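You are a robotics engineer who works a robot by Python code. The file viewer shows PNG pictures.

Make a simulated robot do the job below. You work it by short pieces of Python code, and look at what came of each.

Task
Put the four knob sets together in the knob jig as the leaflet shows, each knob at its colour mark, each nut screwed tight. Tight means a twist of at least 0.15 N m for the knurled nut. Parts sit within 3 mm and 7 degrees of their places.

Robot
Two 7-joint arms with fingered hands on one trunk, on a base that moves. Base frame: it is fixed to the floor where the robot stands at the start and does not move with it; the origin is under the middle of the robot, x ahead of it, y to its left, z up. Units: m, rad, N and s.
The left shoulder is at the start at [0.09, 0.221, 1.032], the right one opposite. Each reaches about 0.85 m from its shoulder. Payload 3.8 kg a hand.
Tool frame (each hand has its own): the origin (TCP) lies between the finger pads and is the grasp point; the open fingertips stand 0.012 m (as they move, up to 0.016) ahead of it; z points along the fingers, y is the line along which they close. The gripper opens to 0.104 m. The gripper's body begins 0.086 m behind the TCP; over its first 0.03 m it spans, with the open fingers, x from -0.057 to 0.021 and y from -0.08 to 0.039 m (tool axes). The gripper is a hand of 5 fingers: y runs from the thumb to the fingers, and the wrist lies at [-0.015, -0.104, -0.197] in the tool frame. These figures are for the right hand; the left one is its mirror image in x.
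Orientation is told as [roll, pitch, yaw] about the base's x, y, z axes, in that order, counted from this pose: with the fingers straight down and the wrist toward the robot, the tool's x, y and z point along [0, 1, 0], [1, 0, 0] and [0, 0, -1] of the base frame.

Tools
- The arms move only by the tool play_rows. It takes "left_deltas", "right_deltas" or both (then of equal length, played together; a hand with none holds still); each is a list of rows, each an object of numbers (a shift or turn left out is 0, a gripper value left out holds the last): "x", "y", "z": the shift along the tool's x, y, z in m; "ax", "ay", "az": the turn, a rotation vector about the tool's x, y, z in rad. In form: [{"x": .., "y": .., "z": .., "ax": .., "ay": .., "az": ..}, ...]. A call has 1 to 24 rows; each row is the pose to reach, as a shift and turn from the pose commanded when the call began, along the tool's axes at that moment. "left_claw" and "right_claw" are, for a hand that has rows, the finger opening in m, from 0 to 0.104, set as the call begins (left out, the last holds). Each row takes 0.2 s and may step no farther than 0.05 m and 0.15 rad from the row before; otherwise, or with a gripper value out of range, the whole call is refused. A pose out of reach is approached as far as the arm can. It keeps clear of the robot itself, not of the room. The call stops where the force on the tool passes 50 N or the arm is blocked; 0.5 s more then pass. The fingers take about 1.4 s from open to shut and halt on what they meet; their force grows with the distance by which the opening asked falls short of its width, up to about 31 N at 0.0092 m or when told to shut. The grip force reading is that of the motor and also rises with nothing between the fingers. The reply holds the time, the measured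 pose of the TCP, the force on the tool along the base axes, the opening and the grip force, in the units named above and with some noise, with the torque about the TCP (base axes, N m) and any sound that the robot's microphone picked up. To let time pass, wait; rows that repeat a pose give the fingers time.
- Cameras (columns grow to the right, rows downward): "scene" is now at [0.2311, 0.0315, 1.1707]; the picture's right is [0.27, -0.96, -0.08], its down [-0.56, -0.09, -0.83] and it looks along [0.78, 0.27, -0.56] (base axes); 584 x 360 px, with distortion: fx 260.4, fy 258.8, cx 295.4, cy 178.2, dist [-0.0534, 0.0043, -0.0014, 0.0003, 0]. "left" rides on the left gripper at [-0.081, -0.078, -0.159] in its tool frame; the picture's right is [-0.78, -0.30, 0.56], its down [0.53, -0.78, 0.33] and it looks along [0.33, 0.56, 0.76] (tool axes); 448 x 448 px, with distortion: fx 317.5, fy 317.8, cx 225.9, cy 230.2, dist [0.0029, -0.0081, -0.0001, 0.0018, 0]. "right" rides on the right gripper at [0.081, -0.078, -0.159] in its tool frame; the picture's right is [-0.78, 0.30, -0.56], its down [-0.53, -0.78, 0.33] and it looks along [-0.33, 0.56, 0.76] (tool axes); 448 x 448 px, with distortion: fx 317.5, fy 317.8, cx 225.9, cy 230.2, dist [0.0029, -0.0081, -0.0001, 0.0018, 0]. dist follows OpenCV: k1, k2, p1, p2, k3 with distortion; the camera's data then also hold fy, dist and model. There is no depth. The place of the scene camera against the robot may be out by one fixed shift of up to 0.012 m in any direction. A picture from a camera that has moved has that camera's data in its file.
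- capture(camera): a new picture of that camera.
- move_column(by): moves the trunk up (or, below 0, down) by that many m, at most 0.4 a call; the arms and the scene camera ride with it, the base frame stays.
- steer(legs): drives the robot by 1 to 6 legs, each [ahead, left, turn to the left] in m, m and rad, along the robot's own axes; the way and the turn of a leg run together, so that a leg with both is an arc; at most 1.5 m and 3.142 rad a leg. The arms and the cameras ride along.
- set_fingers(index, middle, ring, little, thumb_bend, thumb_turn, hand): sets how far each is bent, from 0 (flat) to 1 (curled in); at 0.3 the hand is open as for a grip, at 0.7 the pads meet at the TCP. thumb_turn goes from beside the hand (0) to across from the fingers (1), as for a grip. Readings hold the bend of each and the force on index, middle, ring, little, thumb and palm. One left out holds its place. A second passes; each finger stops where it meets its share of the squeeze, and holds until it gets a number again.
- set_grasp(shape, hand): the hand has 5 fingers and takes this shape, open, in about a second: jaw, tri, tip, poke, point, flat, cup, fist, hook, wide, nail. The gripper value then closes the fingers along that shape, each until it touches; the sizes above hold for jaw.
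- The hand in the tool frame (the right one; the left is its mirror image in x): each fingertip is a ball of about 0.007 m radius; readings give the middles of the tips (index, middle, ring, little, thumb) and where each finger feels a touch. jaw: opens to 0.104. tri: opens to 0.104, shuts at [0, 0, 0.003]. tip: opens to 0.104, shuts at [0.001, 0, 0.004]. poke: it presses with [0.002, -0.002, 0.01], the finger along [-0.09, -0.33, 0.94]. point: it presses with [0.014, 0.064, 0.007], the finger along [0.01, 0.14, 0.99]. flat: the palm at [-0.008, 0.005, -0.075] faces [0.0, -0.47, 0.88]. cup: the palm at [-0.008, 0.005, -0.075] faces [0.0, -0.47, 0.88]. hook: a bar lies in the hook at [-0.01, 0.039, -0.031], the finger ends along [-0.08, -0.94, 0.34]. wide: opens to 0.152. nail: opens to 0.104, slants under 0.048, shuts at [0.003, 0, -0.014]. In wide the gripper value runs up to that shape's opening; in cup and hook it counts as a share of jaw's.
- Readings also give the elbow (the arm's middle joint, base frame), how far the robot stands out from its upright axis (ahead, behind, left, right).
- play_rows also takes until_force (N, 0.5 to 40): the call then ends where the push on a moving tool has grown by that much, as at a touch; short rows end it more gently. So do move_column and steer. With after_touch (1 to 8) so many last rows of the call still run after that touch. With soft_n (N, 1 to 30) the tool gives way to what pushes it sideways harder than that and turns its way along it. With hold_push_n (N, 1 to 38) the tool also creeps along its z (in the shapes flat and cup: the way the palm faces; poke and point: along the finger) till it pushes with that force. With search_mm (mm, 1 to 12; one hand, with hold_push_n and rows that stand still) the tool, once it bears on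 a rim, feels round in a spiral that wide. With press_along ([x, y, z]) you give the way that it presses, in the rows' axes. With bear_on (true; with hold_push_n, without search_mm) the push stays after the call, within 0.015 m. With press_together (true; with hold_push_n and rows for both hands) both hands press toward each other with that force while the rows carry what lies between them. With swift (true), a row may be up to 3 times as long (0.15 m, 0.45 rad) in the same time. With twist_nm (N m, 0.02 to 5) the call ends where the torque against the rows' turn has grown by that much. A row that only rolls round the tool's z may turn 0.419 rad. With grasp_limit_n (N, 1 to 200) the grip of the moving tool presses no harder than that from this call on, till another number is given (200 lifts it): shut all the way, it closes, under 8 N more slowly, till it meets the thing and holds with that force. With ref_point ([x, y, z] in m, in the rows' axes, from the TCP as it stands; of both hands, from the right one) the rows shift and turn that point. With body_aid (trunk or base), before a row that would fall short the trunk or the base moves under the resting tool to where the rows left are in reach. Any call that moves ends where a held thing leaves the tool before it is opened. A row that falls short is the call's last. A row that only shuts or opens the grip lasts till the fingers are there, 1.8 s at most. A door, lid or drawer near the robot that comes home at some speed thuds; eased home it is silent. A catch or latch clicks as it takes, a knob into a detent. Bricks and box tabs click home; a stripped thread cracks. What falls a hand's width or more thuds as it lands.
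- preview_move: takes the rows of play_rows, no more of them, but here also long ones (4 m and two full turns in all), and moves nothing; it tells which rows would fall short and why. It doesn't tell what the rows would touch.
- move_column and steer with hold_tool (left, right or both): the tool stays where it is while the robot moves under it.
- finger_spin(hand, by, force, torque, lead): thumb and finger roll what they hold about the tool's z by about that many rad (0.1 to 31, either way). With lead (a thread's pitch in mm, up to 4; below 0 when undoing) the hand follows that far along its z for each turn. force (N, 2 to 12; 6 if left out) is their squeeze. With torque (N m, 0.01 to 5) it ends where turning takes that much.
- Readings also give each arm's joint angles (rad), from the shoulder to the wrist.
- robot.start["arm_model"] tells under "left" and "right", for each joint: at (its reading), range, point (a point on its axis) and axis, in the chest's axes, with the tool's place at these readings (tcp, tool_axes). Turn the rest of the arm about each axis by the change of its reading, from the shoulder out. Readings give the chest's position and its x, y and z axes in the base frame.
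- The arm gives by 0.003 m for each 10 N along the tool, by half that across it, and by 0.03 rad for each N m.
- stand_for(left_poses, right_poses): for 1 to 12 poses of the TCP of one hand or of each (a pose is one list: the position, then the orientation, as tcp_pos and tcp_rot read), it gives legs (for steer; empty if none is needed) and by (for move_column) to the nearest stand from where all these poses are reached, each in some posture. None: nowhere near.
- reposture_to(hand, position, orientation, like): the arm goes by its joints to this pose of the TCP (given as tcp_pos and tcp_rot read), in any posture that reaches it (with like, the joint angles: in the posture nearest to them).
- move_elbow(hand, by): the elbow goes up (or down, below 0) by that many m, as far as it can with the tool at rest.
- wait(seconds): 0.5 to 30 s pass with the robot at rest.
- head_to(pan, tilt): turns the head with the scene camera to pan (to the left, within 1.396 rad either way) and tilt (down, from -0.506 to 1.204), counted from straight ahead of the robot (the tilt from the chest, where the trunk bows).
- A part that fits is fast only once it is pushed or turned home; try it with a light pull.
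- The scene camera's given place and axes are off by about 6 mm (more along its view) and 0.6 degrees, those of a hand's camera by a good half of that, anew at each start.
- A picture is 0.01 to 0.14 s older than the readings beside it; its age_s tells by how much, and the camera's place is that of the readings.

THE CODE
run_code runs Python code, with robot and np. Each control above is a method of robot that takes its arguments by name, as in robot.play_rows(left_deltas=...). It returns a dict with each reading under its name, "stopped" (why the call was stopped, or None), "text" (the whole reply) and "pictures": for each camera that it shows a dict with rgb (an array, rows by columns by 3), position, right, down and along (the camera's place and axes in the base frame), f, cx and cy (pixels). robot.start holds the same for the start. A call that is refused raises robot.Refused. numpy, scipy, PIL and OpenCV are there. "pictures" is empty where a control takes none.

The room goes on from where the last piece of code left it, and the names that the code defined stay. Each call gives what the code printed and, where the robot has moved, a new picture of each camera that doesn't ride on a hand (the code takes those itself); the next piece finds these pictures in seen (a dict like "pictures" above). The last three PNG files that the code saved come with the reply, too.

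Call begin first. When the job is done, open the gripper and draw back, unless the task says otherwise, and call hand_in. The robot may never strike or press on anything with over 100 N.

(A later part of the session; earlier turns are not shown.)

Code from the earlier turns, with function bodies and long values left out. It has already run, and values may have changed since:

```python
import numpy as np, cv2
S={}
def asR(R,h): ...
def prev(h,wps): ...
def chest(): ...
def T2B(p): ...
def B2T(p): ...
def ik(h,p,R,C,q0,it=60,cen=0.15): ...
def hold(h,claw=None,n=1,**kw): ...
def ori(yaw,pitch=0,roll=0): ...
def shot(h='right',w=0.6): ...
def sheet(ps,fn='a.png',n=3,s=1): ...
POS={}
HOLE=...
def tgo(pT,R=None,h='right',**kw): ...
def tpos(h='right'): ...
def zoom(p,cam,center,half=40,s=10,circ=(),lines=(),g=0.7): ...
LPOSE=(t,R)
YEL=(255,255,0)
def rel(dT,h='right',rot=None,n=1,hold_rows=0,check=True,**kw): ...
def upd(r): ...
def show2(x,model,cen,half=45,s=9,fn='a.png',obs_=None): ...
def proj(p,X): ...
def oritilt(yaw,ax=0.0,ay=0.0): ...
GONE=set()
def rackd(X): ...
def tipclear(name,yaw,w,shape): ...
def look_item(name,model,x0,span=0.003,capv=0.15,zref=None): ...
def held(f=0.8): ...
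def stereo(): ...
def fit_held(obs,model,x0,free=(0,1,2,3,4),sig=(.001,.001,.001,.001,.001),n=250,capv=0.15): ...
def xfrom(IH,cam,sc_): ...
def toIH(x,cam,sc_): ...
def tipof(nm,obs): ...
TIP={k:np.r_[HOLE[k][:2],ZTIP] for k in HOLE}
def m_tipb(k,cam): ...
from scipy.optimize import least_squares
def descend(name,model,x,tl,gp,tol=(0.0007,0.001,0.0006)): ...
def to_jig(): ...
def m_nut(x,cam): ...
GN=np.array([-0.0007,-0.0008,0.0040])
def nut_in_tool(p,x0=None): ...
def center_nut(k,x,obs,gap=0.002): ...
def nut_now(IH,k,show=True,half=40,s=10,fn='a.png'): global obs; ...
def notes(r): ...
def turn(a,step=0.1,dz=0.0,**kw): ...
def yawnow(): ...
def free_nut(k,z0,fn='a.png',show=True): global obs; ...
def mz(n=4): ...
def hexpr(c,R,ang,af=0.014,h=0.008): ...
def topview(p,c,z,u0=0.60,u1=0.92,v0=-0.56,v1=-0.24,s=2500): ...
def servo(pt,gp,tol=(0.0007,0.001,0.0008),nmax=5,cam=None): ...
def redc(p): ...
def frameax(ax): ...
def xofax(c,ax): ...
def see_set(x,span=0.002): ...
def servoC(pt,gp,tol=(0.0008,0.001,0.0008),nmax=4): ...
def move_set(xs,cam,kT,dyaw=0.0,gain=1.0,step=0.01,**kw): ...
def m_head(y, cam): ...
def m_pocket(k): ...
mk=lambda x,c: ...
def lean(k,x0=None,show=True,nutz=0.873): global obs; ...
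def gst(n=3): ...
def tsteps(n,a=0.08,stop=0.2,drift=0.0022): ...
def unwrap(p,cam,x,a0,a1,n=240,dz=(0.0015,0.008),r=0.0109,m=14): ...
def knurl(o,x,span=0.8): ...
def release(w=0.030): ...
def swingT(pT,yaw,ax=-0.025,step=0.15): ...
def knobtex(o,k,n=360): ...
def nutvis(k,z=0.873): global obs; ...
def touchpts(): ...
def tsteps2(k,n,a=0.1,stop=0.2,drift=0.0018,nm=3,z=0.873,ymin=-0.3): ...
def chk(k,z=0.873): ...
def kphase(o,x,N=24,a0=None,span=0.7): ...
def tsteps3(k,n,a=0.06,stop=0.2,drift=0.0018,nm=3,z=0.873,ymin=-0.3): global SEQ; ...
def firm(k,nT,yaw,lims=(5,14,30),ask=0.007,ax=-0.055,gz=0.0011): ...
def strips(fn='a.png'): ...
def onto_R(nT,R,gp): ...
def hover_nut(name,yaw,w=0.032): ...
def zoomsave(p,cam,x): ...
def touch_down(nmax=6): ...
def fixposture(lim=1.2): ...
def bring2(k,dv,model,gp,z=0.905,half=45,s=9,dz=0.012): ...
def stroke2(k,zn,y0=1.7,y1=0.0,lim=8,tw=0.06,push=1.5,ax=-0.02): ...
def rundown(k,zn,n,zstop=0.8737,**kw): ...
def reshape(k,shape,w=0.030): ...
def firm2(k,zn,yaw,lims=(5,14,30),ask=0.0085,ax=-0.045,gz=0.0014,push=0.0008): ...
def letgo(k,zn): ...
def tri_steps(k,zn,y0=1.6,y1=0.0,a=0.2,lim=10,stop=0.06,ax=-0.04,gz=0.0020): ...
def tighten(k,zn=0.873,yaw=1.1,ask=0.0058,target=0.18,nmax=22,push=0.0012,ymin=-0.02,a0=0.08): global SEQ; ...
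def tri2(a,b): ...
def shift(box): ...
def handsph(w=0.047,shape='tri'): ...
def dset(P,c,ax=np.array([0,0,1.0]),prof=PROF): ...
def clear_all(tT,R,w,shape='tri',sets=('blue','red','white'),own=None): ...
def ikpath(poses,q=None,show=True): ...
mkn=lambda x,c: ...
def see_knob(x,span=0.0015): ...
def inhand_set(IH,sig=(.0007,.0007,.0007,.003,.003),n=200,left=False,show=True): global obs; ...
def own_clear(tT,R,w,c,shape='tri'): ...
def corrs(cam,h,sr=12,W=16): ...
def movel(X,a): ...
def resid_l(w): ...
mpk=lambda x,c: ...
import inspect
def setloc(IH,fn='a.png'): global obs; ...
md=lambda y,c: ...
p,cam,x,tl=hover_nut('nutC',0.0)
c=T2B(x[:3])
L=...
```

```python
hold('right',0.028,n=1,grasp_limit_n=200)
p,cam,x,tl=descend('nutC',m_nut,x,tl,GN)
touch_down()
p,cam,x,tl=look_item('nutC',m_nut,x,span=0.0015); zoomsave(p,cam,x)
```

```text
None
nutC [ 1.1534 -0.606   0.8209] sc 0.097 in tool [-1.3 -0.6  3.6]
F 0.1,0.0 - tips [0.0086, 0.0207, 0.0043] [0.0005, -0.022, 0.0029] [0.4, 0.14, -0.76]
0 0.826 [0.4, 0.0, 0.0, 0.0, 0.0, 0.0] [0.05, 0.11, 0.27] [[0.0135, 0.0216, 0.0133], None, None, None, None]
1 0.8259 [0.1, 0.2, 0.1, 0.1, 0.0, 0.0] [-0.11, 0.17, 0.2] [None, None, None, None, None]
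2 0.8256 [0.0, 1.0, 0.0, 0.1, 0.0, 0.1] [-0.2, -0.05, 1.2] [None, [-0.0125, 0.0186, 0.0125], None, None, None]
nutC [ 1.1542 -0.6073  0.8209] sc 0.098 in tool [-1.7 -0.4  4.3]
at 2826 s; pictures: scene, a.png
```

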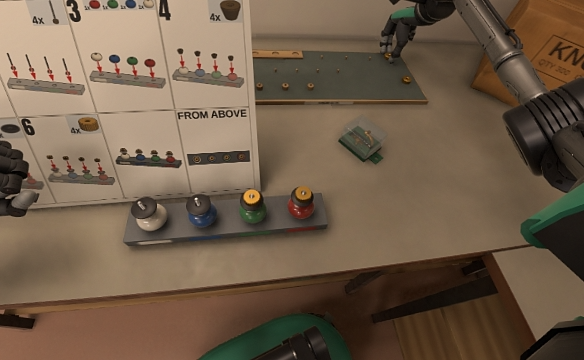

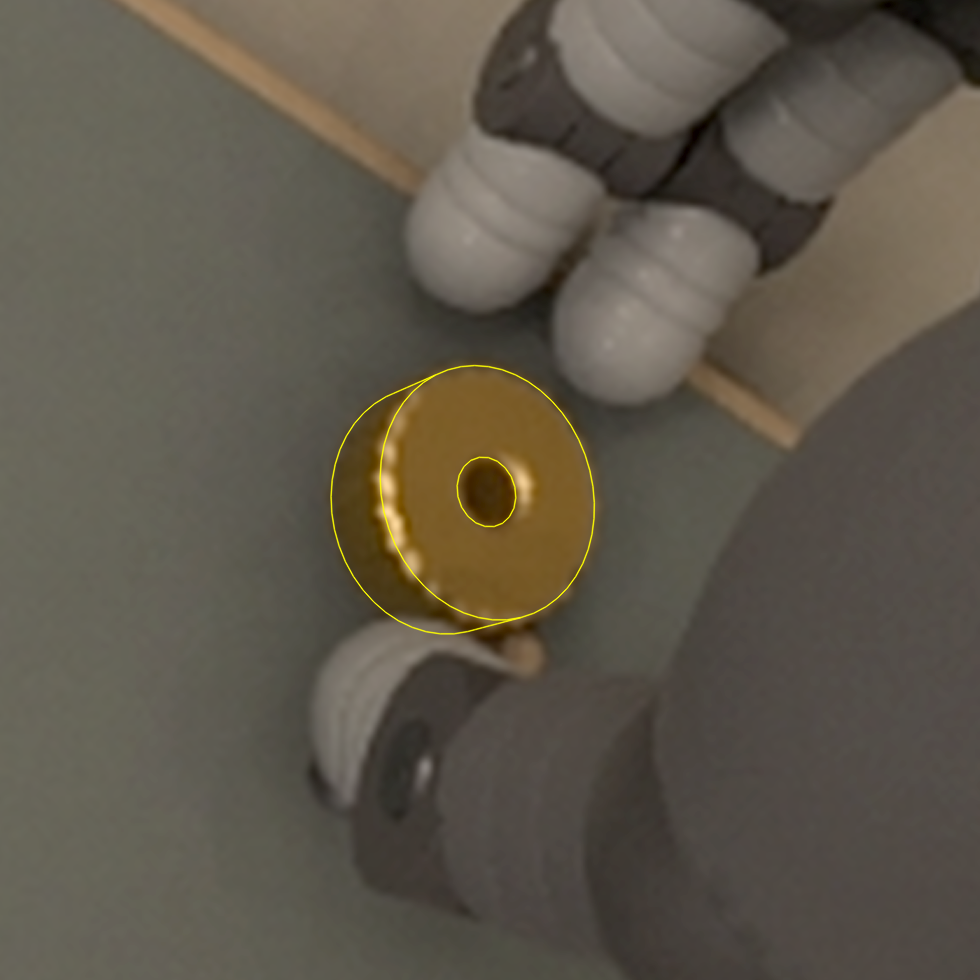

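```python
r=hold('right',0.0,n=3,grasp_limit_n=4,hold_push_n=3); print(notes(r),S['right_finger forces'],S['right_width'],tpos(),touchpts())
rel([0,0,0.008],n=4); held(); rel([0,0,0.03],n=4); held()
print(S['right_finger forces'],touchpts(),S['right_width'])
p=shot(); y,sc,tc,md=nut_in_tool(p); print(np.round(y[:3]*1000,1),y[3:]*12,sc)
sheet([zoom(p,tc,y[:3],half=50,s=9,lines=[(L,YEL) for L in md(y,tc)]),zoom(p,tc,y[:3],half=50,s=9)],'a.png',n=2)
```

```text
["right joints allow a turn about the tool's z of: [1.396, -0.524]"] [3.4, 2.4, 0.0, 0.0, 6.1, 0.0] 0.0139 [ 1.1538 -0.6058  0.8256] [[0.0061, 0.011, 0.0069], [-0.0049, 0.0097, 0.0036], None, None, [0.0007, -0.0121, 0.0044]]
[2.3, 2.3, 0.0, 0.0, 4.7, 0.0] [[0.0057, 0.0091, 0.004], [-0.0052, 0.0098, 0.0038], None, None, [0.0004, -0.0102, 0.0037]] 0.0139
[-0.9  1.2  4. ] [-0.0013  0.0535] 0.06511209748417289
at 2831 s; pictures: scene, a.png
```

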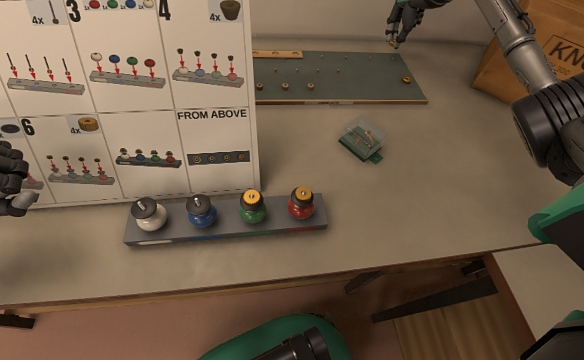

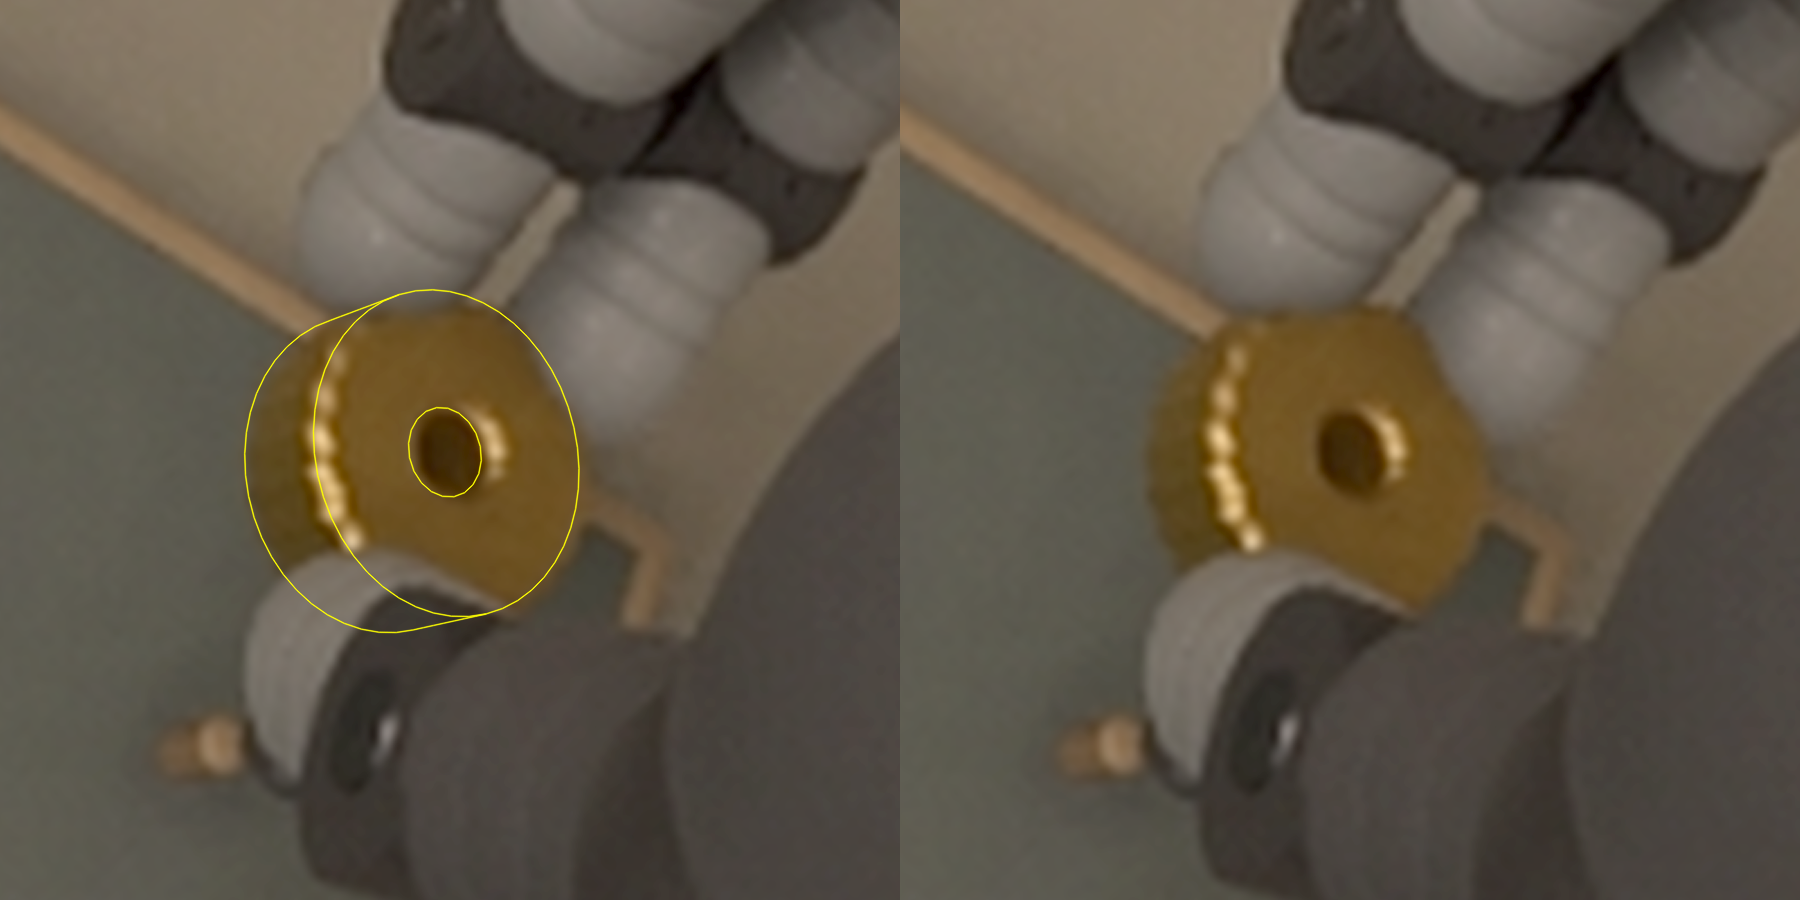

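```python
GONE.add('nutC')
rel([0,0,0.06],n=4); held()
try:
    to_jig()
except Exception as e:
    print('ERR',e)
held(); print(S['right_joint angles'],tpos(),S['right_finger forces'],S['trunk travel left (down, up)'], tpos('left'))
```

```text
[-0.497, 1.176, -0.077, 2.257, 0.836, -0.714, 0.112] [ 0.7593 -0.3804  0.9518] [2.7, 2.3, 0.0, 0.1, 4.5, 0.1] [-0.42, 0.037] [0.7338 0.0021 0.9011]
at 2840 s; pictures: scene
```

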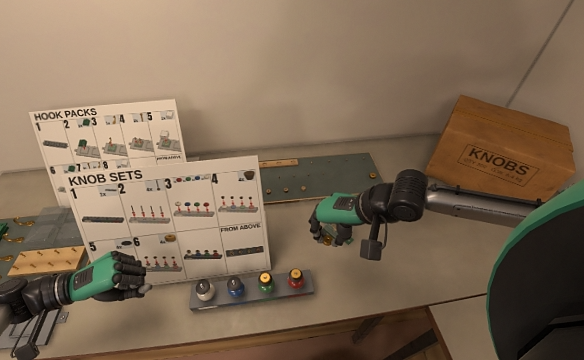

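```python
def lclear(tT,R,w=0.03,shape='tri',dv=0.0):
    H=handsph(w,shape); P=T2B(tT)+H[:,:3]@R.T; r=H[:,3]
    P=np.vstack([P,T2B(tT)+R@np.array([0.081,-0.078,-0.159])]); r=np.r_[r,0.035]
    lp=LPOSE[0]+T2B([0,dv,0.005 if dv else 0]); lR=asR(LPOSE[1],'left'); Q=(P-lp)@lR
    lo=np.array([-0.028,-0.052,-0.129]); hi=np.array([0.058,0.041,-0.012]); d=np.linalg.norm(np.maximum(np.maximum(lo-Q,Q-hi),0),axis=1)-r
    dc=np.linalg.norm(Q-[-0.081,-0.078,-0.159],axis=1)-r-0.035
    return round(d.min()*1000),round(dc.min()*1000)
for k in ('blue','white'):
    q=np.array(S['right_joint angles'])
    for yw in (0.9,1.3,1.7,1.3,0.9,0.5,0.2,0.0,-0.2):
        pT=np.r_[HOLE[k][:2],0.877]; R=oritilt(yw,-0.02,0); q,e,mg,pts=ik('right',T2B(pT),R,chest(),q)
        print(k,yw,'e %.4f mg %.2f'%(e,mg),np.round(q,2),clear_all(pT,R,0.03,'tri',[s for s in HOLE if s!=k]),lclear(pT,R))
```

```text
blue 0.9 e 0.0000 mg 0.58 [ 0.08  0.49 -0.8   1.93  0.2  -0.98  0.32] {'white': 25.7, 'green': 30.6, 'red': 95.4, 'leaf': 42.6, 'jig': 43.5, 'table': 65.5} (99, 255)
blue 1.3 e 0.0000 mg 0.65 [ 0.29  0.62 -0.93  1.86  0.66 -0.86 -0.11] {'white': 22.5, 'green': 25.0, 'red': 88.1, 'leaf': 46.3, 'jig': 43.5, 'table': 65.5} (94, 249)
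blue 1.7 e 0.0000 mg 0.79 [ 0.48  0.64 -1.05  1.73  1.12 -0.88 -0.65] {'white': 17.0, 'green': 23.5, 'red': 86.9, 'leaf': 49.7, 'jig': 43.5, 'table': 65.5} (86, 243)
blue 1.3 e 0.0000 mg 0.65 [ 0.33  0.65 -0.99  1.86  0.67 -0.83 -0.07] {'white': 22.5, 'green': 25.0, 'red': 88.1, 'leaf': 46.3, 'jig': 43.5, 'table': 65.5} (94, 249)
blue 0.9 e 0.0000 mg 0.58 [ 0.17  0.56 -0.9   1.93  0.21 -0.96  0.43] {'white': 25.7, 'green': 30.6, 'red': 95.4, 'leaf': 42.6, 'jig': 43.5, 'table': 65.5} (99, 255)
blue 0.5 e 0.0000 mg 0.58 [ 0.06  0.41 -0.86  1.93 -0.15 -1.16  0.8 ] {'white': 31.8, 'green': 39.7, 'red': 96.6, 'leaf': 36.8, 'jig': 43.5, 'table': 65.5} (109, 211)
blue 0.2 e 0.0000 mg 0.62 [ 0.01  0.26 -0.83  1.89 -0.38 -1.32  1.01] {'white': 38.1, 'green': 45.6, 'red': 93.3, 'leaf': 35.8, 'jig': 43.5, 'table': 65.5} (108, 182)
blue 0.0 e 0.0000 mg 0.56 [-0.02  0.16 -0.8   1.84 -0.51 -1.41  1.13] {'white': 42.7, 'green': 42.7, 'red': 90.1, 'leaf': 36.7, 'jig': 43.5, 'table': 65.5} (88, 167)
blue -0.2 e 0.0000 mg 0.45 [-0.04  0.05 -0.77  1.78 -0.63 -1.5   1.25] {'white': 46.5, 'green': 38.1, 'red': 88.0, 'leaf': 38.8, 'jig': 43.5, 'table': 65.5} (70, 156)
white 0.9 e 0.0000 mg 0.71 [ 0.22  0.31 -0.91  1.76  0.12 -1.02  0.39] {'blue': 30.4, 'green': 95.2, 'red': 162.3, 'leaf': 42.6, 'jig': 43.5, 'table': 65.5} (32, 187)
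white 1.3 e 0.0000 mg 0.81 [ 0.41  0.42 -1.03  1.7   0.58 -0.89 -0.03] {'blue': 24.8, 'green': 88.0, 'red': 155.9, 'leaf': 46.4, 'jig': 43.5, 'table': 65.5} (26, 187)
white 1.7 e 0.0000 mg 0.84 [ 0.58  0.44 -1.13  1.57  1.05 -0.89 -0.57] {'blue': 23.5, 'green': 86.8, 'red': 154.7, 'leaf': 49.8, 'jig': 43.5, 'table': 65.5} (22, 183)
white 1.3 e 0.0000 mg 0.81 [ 0.45  0.45 -1.08  1.7   0.59 -0.87  0.01] {'blue': 24.8, 'green': 88.0, 'red': 155.9, 'leaf': 46.4, 'jig': 43.5, 'table': 65.5} (26, 187)
white 0.9 e 0.0000 mg 0.75 [ 0.31  0.37 -1.02  1.76  0.16 -1.01  0.5 ] {'blue': 30.4, 'green': 95.2, 'red': 162.3, 'leaf': 42.6, 'jig': 43.5, 'table': 65.5} (32, 187)
white 0.5 e 0.0000 mg 0.64 [ 0.23  0.24 -0.99  1.75 -0.18 -1.21  0.88] {'blue': 39.6, 'green': 96.5, 'red': 159.5, 'leaf': 36.9, 'jig': 43.5, 'table': 65.5} (41, 144)
white 0.2 e 0.0000 mg 0.53 [ 0.19  0.12 -0.98  1.68 -0.37 -1.38  1.12] {'blue': 45.6, 'green': 93.2, 'red': 156.4, 'leaf': 35.8, 'jig': 43.5, 'table': 65.5} (51, 116)
white 0.0 e 0.0000 mg 0.44 [ 0.18  0.04 -0.96  1.61 -0.47 -1.48  1.26] {'blue': 42.7, 'green': 90.0, 'red': 152.8, 'leaf': 36.7, 'jig': 43.5, 'table': 65.5} (40, 102)
white -0.2 e 0.0000 mg 0.35 [ 0.18 -0.05 -0.93  1.53 -0.55 -1.58  1.4 ] {'blue': 38.1, 'green': 87.9, 'red': 150.9, 'leaf': 38.9, 'jig': 43.5, 'table': 65.5} (20, 94)
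at 2840 s; pictures: none, as the robot has not moved
```

```python
k='blue'
x,obs=bring2(k,0,m_nut,[-0.0007,0.0008,0.0035])
```

```text
right_touch: [[0.0061, 0.0097, 0.0047], [-0.0049, 0.0094, 0.0039], -, -, [0.0009, -0.0097, 0.0035]] tips [0.0085, 0.0145, 0.0038] [-0.0079, 0.0152, 0.0043] [0.0003, -0.0153, 0.003]
[ 0.7273 -0.1652  0.9019 -0.0001  0.0002] [-0.0014  0.0021] 0.08184539282502315 (array([-0.0006, -0.0002,  0.0023]), array([ 0., -0., -1.])) [0.065, 0.452, -0.735, 2.004, 0.218, -1.098, 0.264]
at 2844 s; pictures: scene, a.png
```

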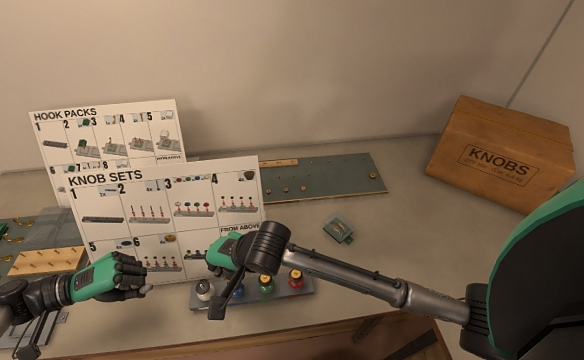

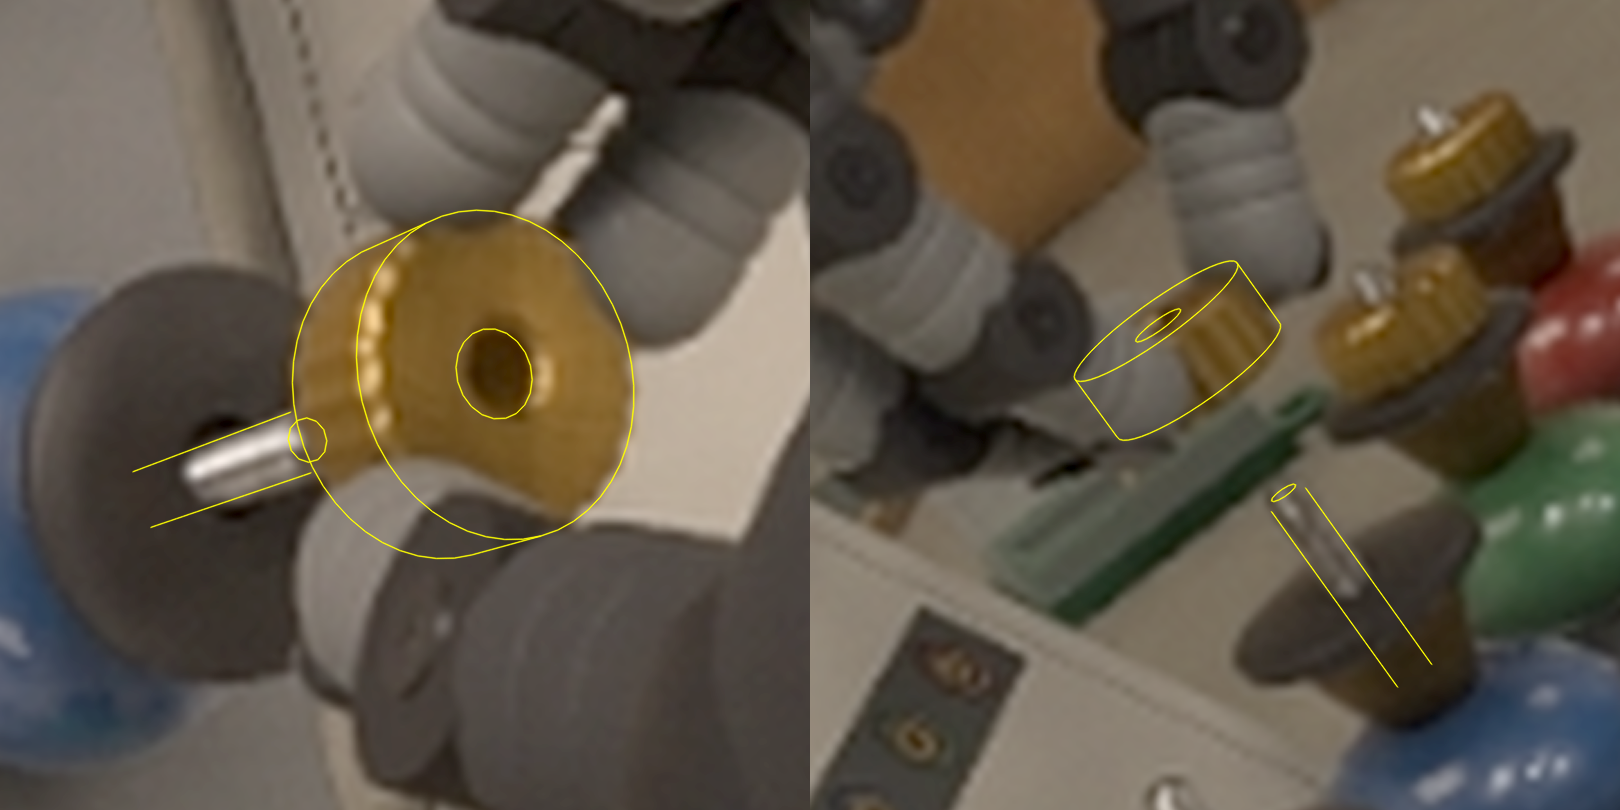

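```python
IH=toIH(x,obs[0][1],12)
tgo([HOLE[k][0],HOLE[k][1]-0.012,0.915],ori(0.5)); held()
obs=stereo()
def m_tipx(y,c):
    old=TIP['tmp'] if 'tmp' in TIP else None
    TIP['tmp']=np.array(y[:3]); L=m_tipb('tmp',c); del TIP['tmp']; return L
yt,sc=fit_held(obs,m_tipx,np.r_[TIP[k],0,0],free=(0,1),sig=(.0007,.0007),n=60,capv=0.2); print(yt,sc,np.round((yt[:3]-TIP[k])*1000,1))
show2(yt,m_tipx,T2B(TIP[k]-[0,0,0.008]),half=32,s=13)
```

```text
[ 0.7268 -0.1663  0.877   0.      0.    ] 0.10915658140996407 [ 0.1 -1.   0. ]
at 2846 s; pictures: scene, a.png
```

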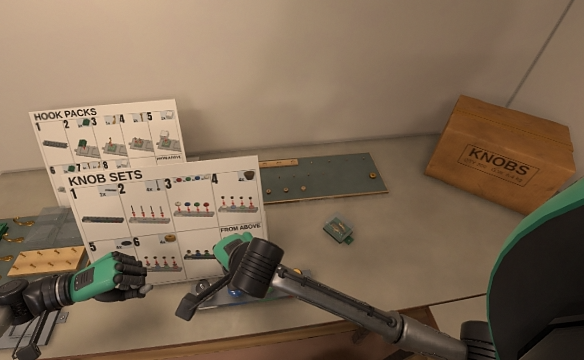

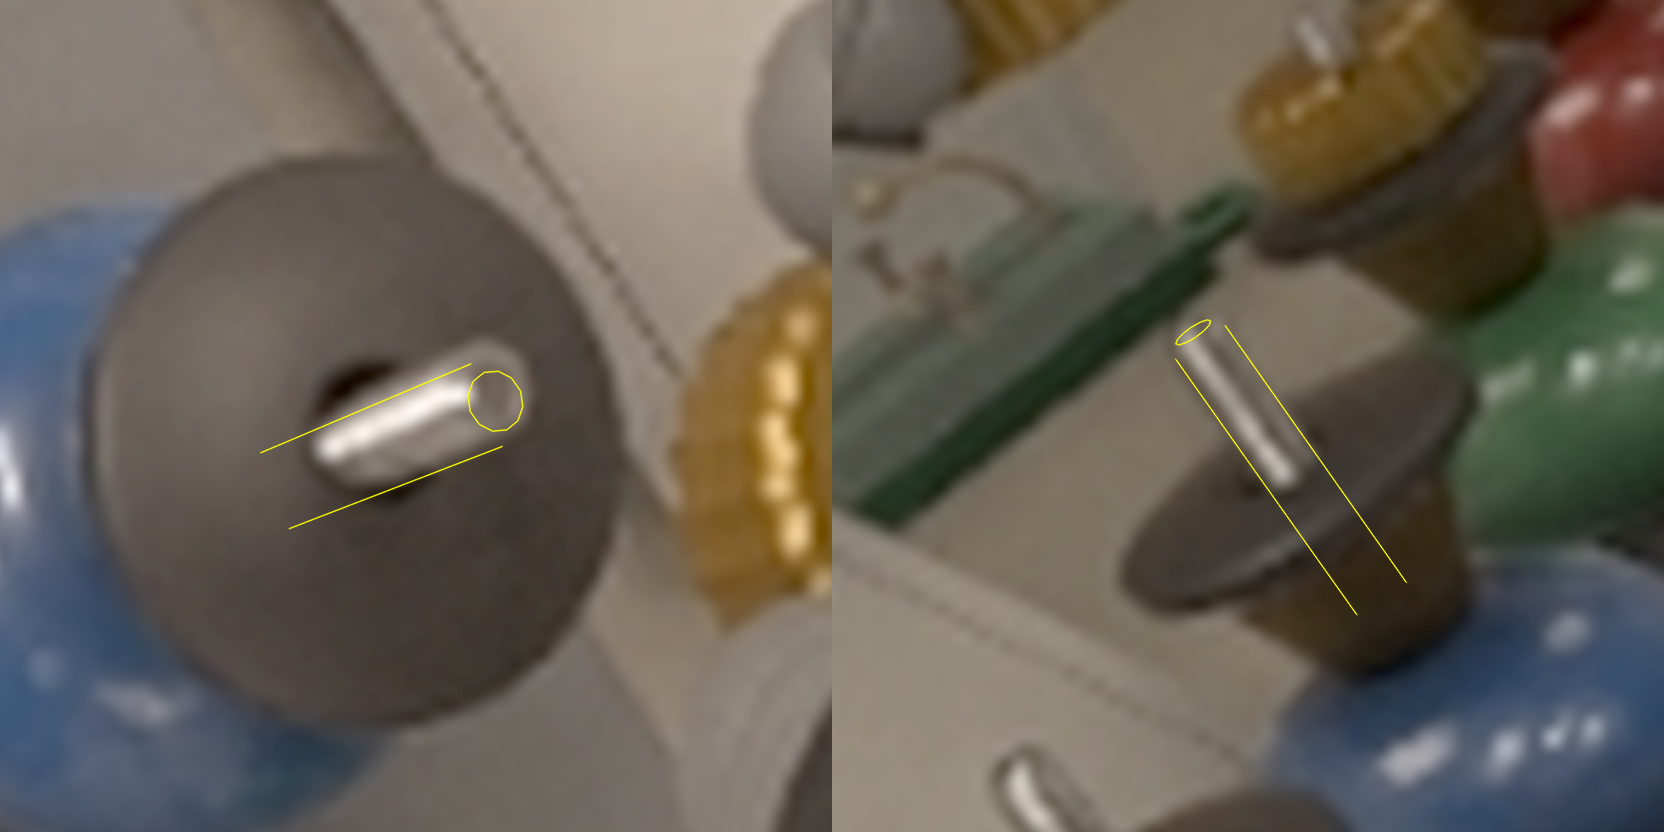

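```python
cen=T2B(TIP[k]-[0,0,0.008])
def px(cam,cen,half,s,xy): return proj(cam,cen)[0]-half+np.array(xy)/s
u1=px(obs[0][1],cen,32,13,(490,386)); u2=px(obs[1][1],cen,32,13,(364,336))
r_=least_squares(lambda y: np.r_[proj(obs[0][1],T2B(y))[0]-u1,proj(obs[1][1],T2B(y))[0]-u2],TIP[k],x_scale=0.001); print(r_.x,r_.fun,np.round((r_.x-TIP[k])*1000,1),TIP[k],HOLE[k])
r2=least_squares(lambda y: np.r_[proj(obs[0][1],T2B([*y,0.877]))[0]-u1,proj(obs[1][1],T2B([*y,0.877]))[0]-u2],TIP[k][:2],x_scale=0.001); print(r2.x,r2.fun)
print(tipof(k,obs))
```

```text
[ 0.7269 -0.1655  0.877 ] [-0.1829  0.1816 -0.3841  0.0419] [ 0.1 -0.3 -0. ] [ 0.7268 -0.1653  0.877 ] [ 0.7268 -0.1653  0.821 ]
[ 0.7269 -0.1655] [-0.1826  0.1703 -0.3937  0.0042]
[ 0.7266 -0.166   0.877 ]
at 2846 s; pictures: none, as the robot has not moved
```

```python
TIP[k]=np.array([0.7269,-0.1655,0.877])
tgo([HOLE[k][0],HOLE[k][1],0.900],ori(0.5)); held()
obs=stereo(); x,sc=fit_held(obs,m_nut,xfrom(IH,obs[0][1],12),free=(0,1,2),sig=(.0007,.0007,.0007),capv=0.2); print(x,sc,toIH(x,obs[0][1],12))
x,obs,e=center_nut(k,x,obs); IH=toIH(x,obs[0][1],12)
show2(x,lambda x,c:m_nut(x,c)+m_tipb(k,c),T2B(x[:3]-[0,0,0.008]),half=40,s=10)
```

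```text
[ 0.728  -0.1662  0.8968 -0.0002  0.0001] 0.08645786246899953 (array([-0.0012,  0.0003,  0.0036]), array([-0., -0., -1.]))
mouth - tip mm [0.5 0.5 1.9] tilt [ 0.005 -0.001] sc 0.089 in tool [-1.3  0.6  3.8]
mouth - tip mm [0.8 0.2 1.1] tilt [-0.003  0.001] sc 0.087 in tool [-1.3  0.6  3.8]
mouth - tip mm [-0.5 -0.5  1.9] tilt [-0.003  0.001] sc 0.089 in tool [-1.2  0.5  3.7]
mouth - tip mm [-0.2  0.5  2.5] tilt [-0.003  0.001] sc 0.087 in tool [-1.3  0.4  3.9]
at 2853 s; pictures: scene, a.png
```

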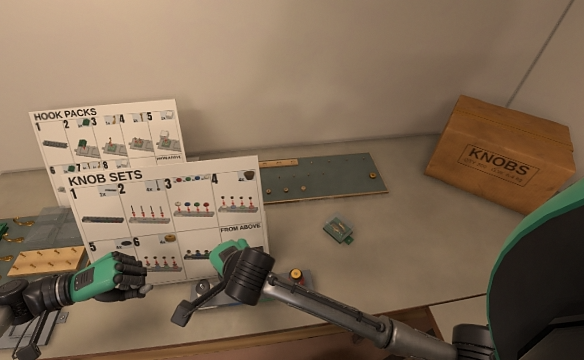

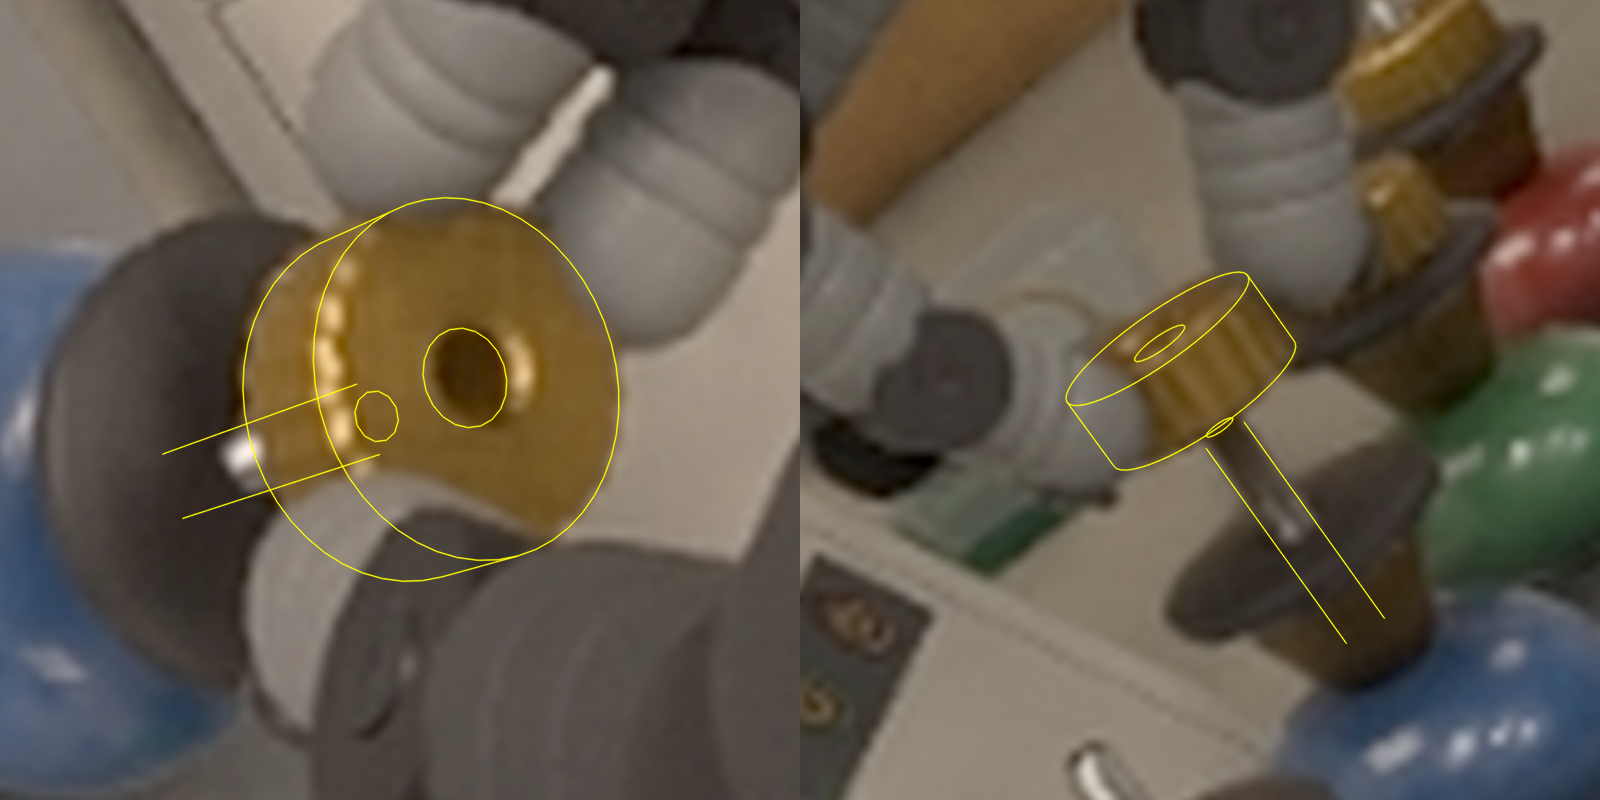

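```python
r=rel([0.0001,-0.0003,-0.013],n=20,until_force=2); print(r['stopped'],tpos(),S['right_force']); upd(robot.wait(seconds=0.5)); held()
x=nut_now(IH,k); print(touchpts())
```

```text
None [ 0.7257 -0.1638  0.8802] [0.1, 0.0, -0.1]
nut [ 0.7266 -0.1655  0.8766] mouth-tip [-0.3 -0.  -9.6] in tool [-1.2  0.3  3.5] sc 0.09 F [-0.1, 0.24, 0.08] [2.5, 3.1, 0.1, 0.0, 4.7, 0.0]
[[0.006, 0.0093, 0.0044], [-0.0048, 0.0103, 0.0037], None, None, [-0.0002, -0.0102, 0.0031]]
at 2858 s; pictures: scene, a.png
```

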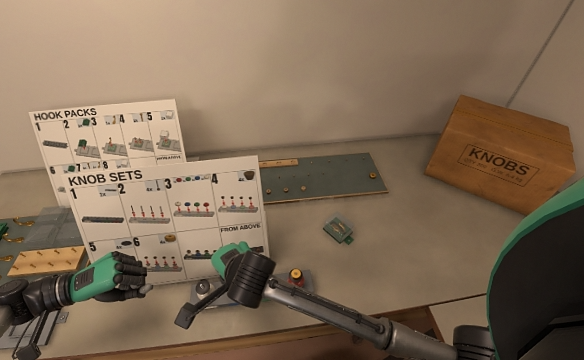

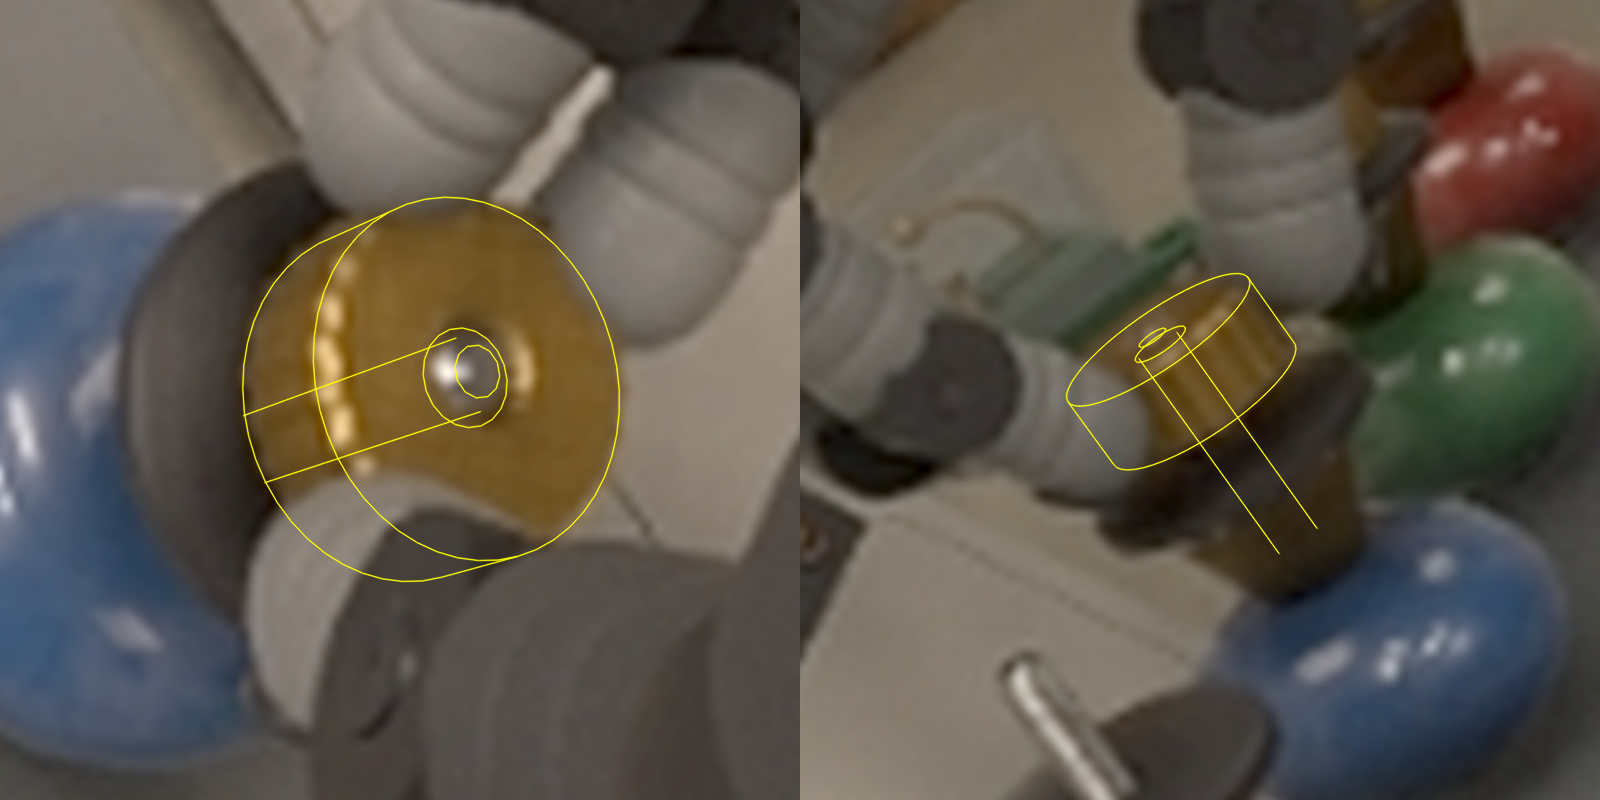

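```python
r=rel([0,0,-0.001],n=3,until_force=2); print(r['stopped'],mz(2))
r=turn(0.65,step=0.08,ref_point=[-0.0008,0.0003,0.0035],hold_push_n=2); held()
x=nut_now(IH,k); print(touchpts(),mz(2))
```

```text
None (array([-0.005,  0.005,  0.005]), array([0.1, 0.2, 2.6]))
turn 0.65 -> [ 0.7268 -0.1674  0.8794] yaw -0.131 F [-1.2, 1.1, 2.0] M [0.02, -0.01, 0.03] [2.7, 2.8, 0.0, 0.0, 5.4] ["right joints allow a turn about the tool's z of: [0.0, -4.712]", 'the right forearm leant on something, up to 29 N', 'stops so far: 1', "stopped in row 9 (right hand): the arm was blocked (forearm on the robot's body); the commanded pose is now the measured one"]
nut [ 0.728  -0.1674  0.8766] mouth-tip [ 1.1 -1.9 -9.6] in tool [-1.3  1.3  2.8] sc 0.087 F [-0.51, 0.29, 2.27] [2.8, 2.3, 0.0, 0.0, 5.3, 0.0]
[[0.0064, 0.0092, 0.004], [-0.0061, 0.0099, 0.0044], None, None, [-0.0001, -0.0093, 0.0025]] (array([ 0.005, -0.01 ,  0.035]), array([-0.5,  0.8,  2. ]))
at 2864 s; pictures: scene, a.png
```

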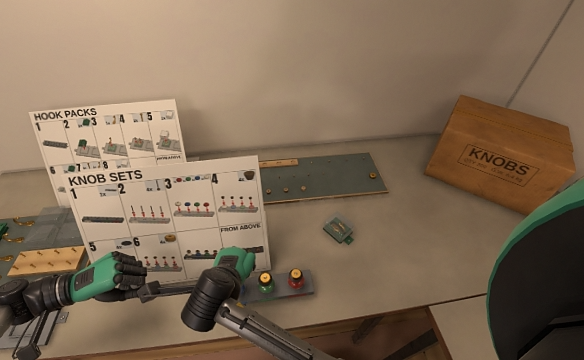

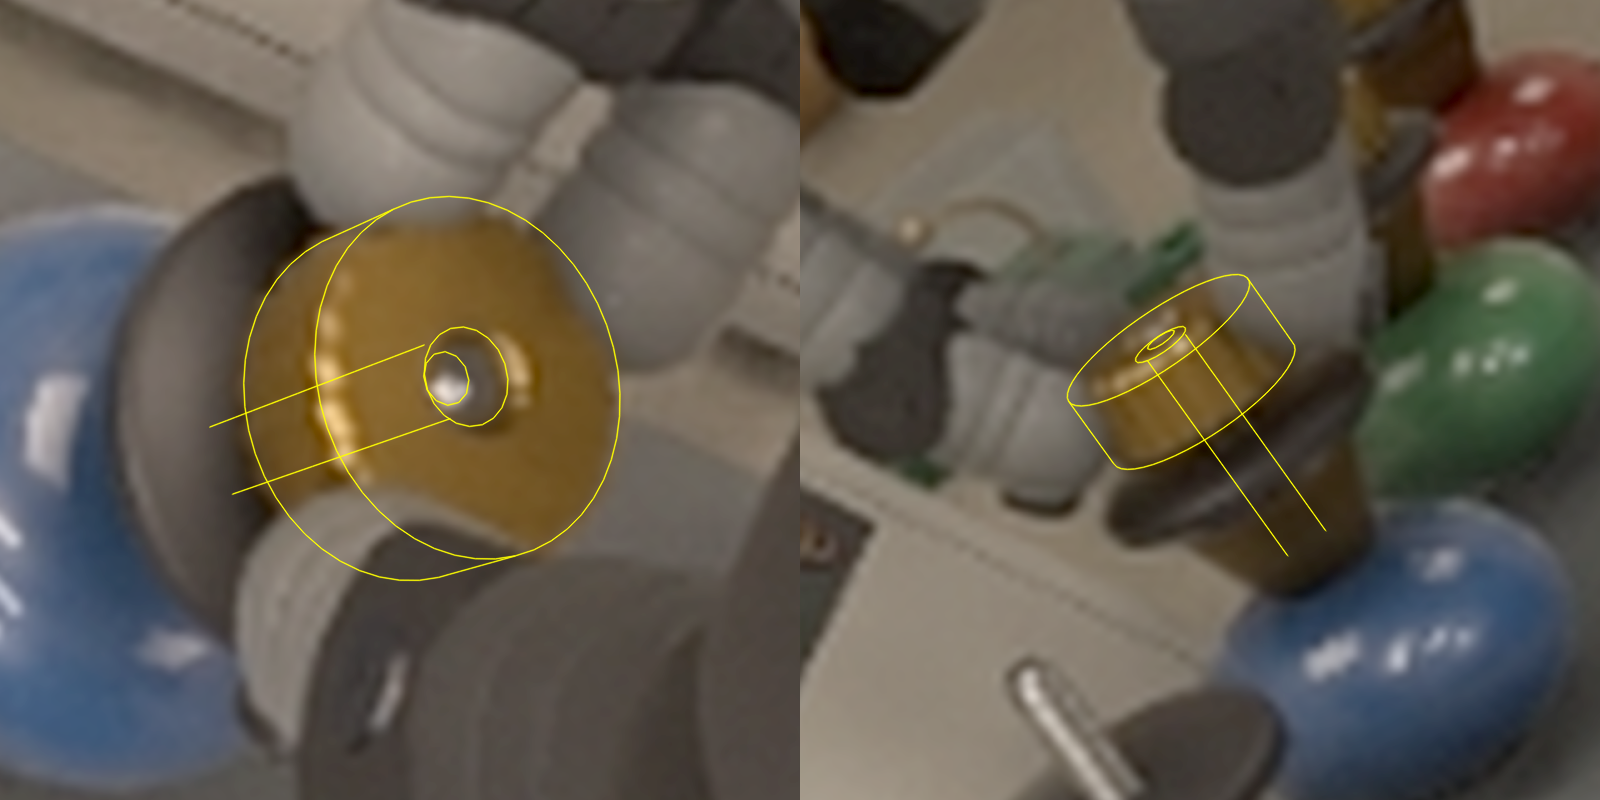

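```python
print(S['right_joint angles'],B2T(np.array(S['right_elbow'])))
r=hold('right',0.030,n=1,grasp_limit_n=200); print(notes(r))
r=swingT(np.r_[HOLE[k][:2],0.8815],0.9,ax=-0.02); print(notes(r),tpos(),yawnow(),S['right_joint angles'],B2T(np.array(S['right_elbow'])))
x=free_nut(k,0.8766)
for kk in ('blue','white'):
    ps=[(T2B(np.r_[HOLE[kk][:2],0.879]),oritilt(yw,-0.02,0)) for yw in np.arange(0.9,-0.35,-0.1)]
    print(kk,prev('right',ps)[:600])
```

```text
[-0.122, -0.01, -0.684, 1.813, -0.668, -1.421, 1.096] [ 0.4385 -0.4387  1.0545]
["right joints allow a turn about the tool's z of: [0.0, -4.712]", 'the right forearm leant on something, up to 21 N', 'stops so far: 1']
["right joints allow a turn about the tool's z of: [1.222, -3.665]", 'the right forearm leant on something, up to 19 N', 'stops so far: 1'] [ 0.7265 -0.1642  0.8821] 0.9009999999999999 [0.15, 0.548, -0.876, 1.95, 0.211, -0.974, 0.405] [ 0.55   -0.566   1.0912]
free nut [ 0.7269 -0.1656  0.8768] sc 0.127 in tool [-0.6 -0.5  4.1]
blue every row is in reach
right fingertips at the last pose, as now bent (base frame): [[0.768, 0.009, 0.875], [0.766, -0.008, 0.875], [0.735, -0.023, 0.935], [0.733, -0.033, 0.941], [0.722, 0.004, 0.875]]
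white every row is in reach
right fingertips at the last pose, as now bent (base frame): [[0.752, 0.077, 0.875], [0.751, 0.06, 0.875], [0.719, 0.046, 0.935], [0.717, 0.035, 0.941], [0.706, 0.072, 0.875]]
at 2868 s; pictures: scene, a.png
```

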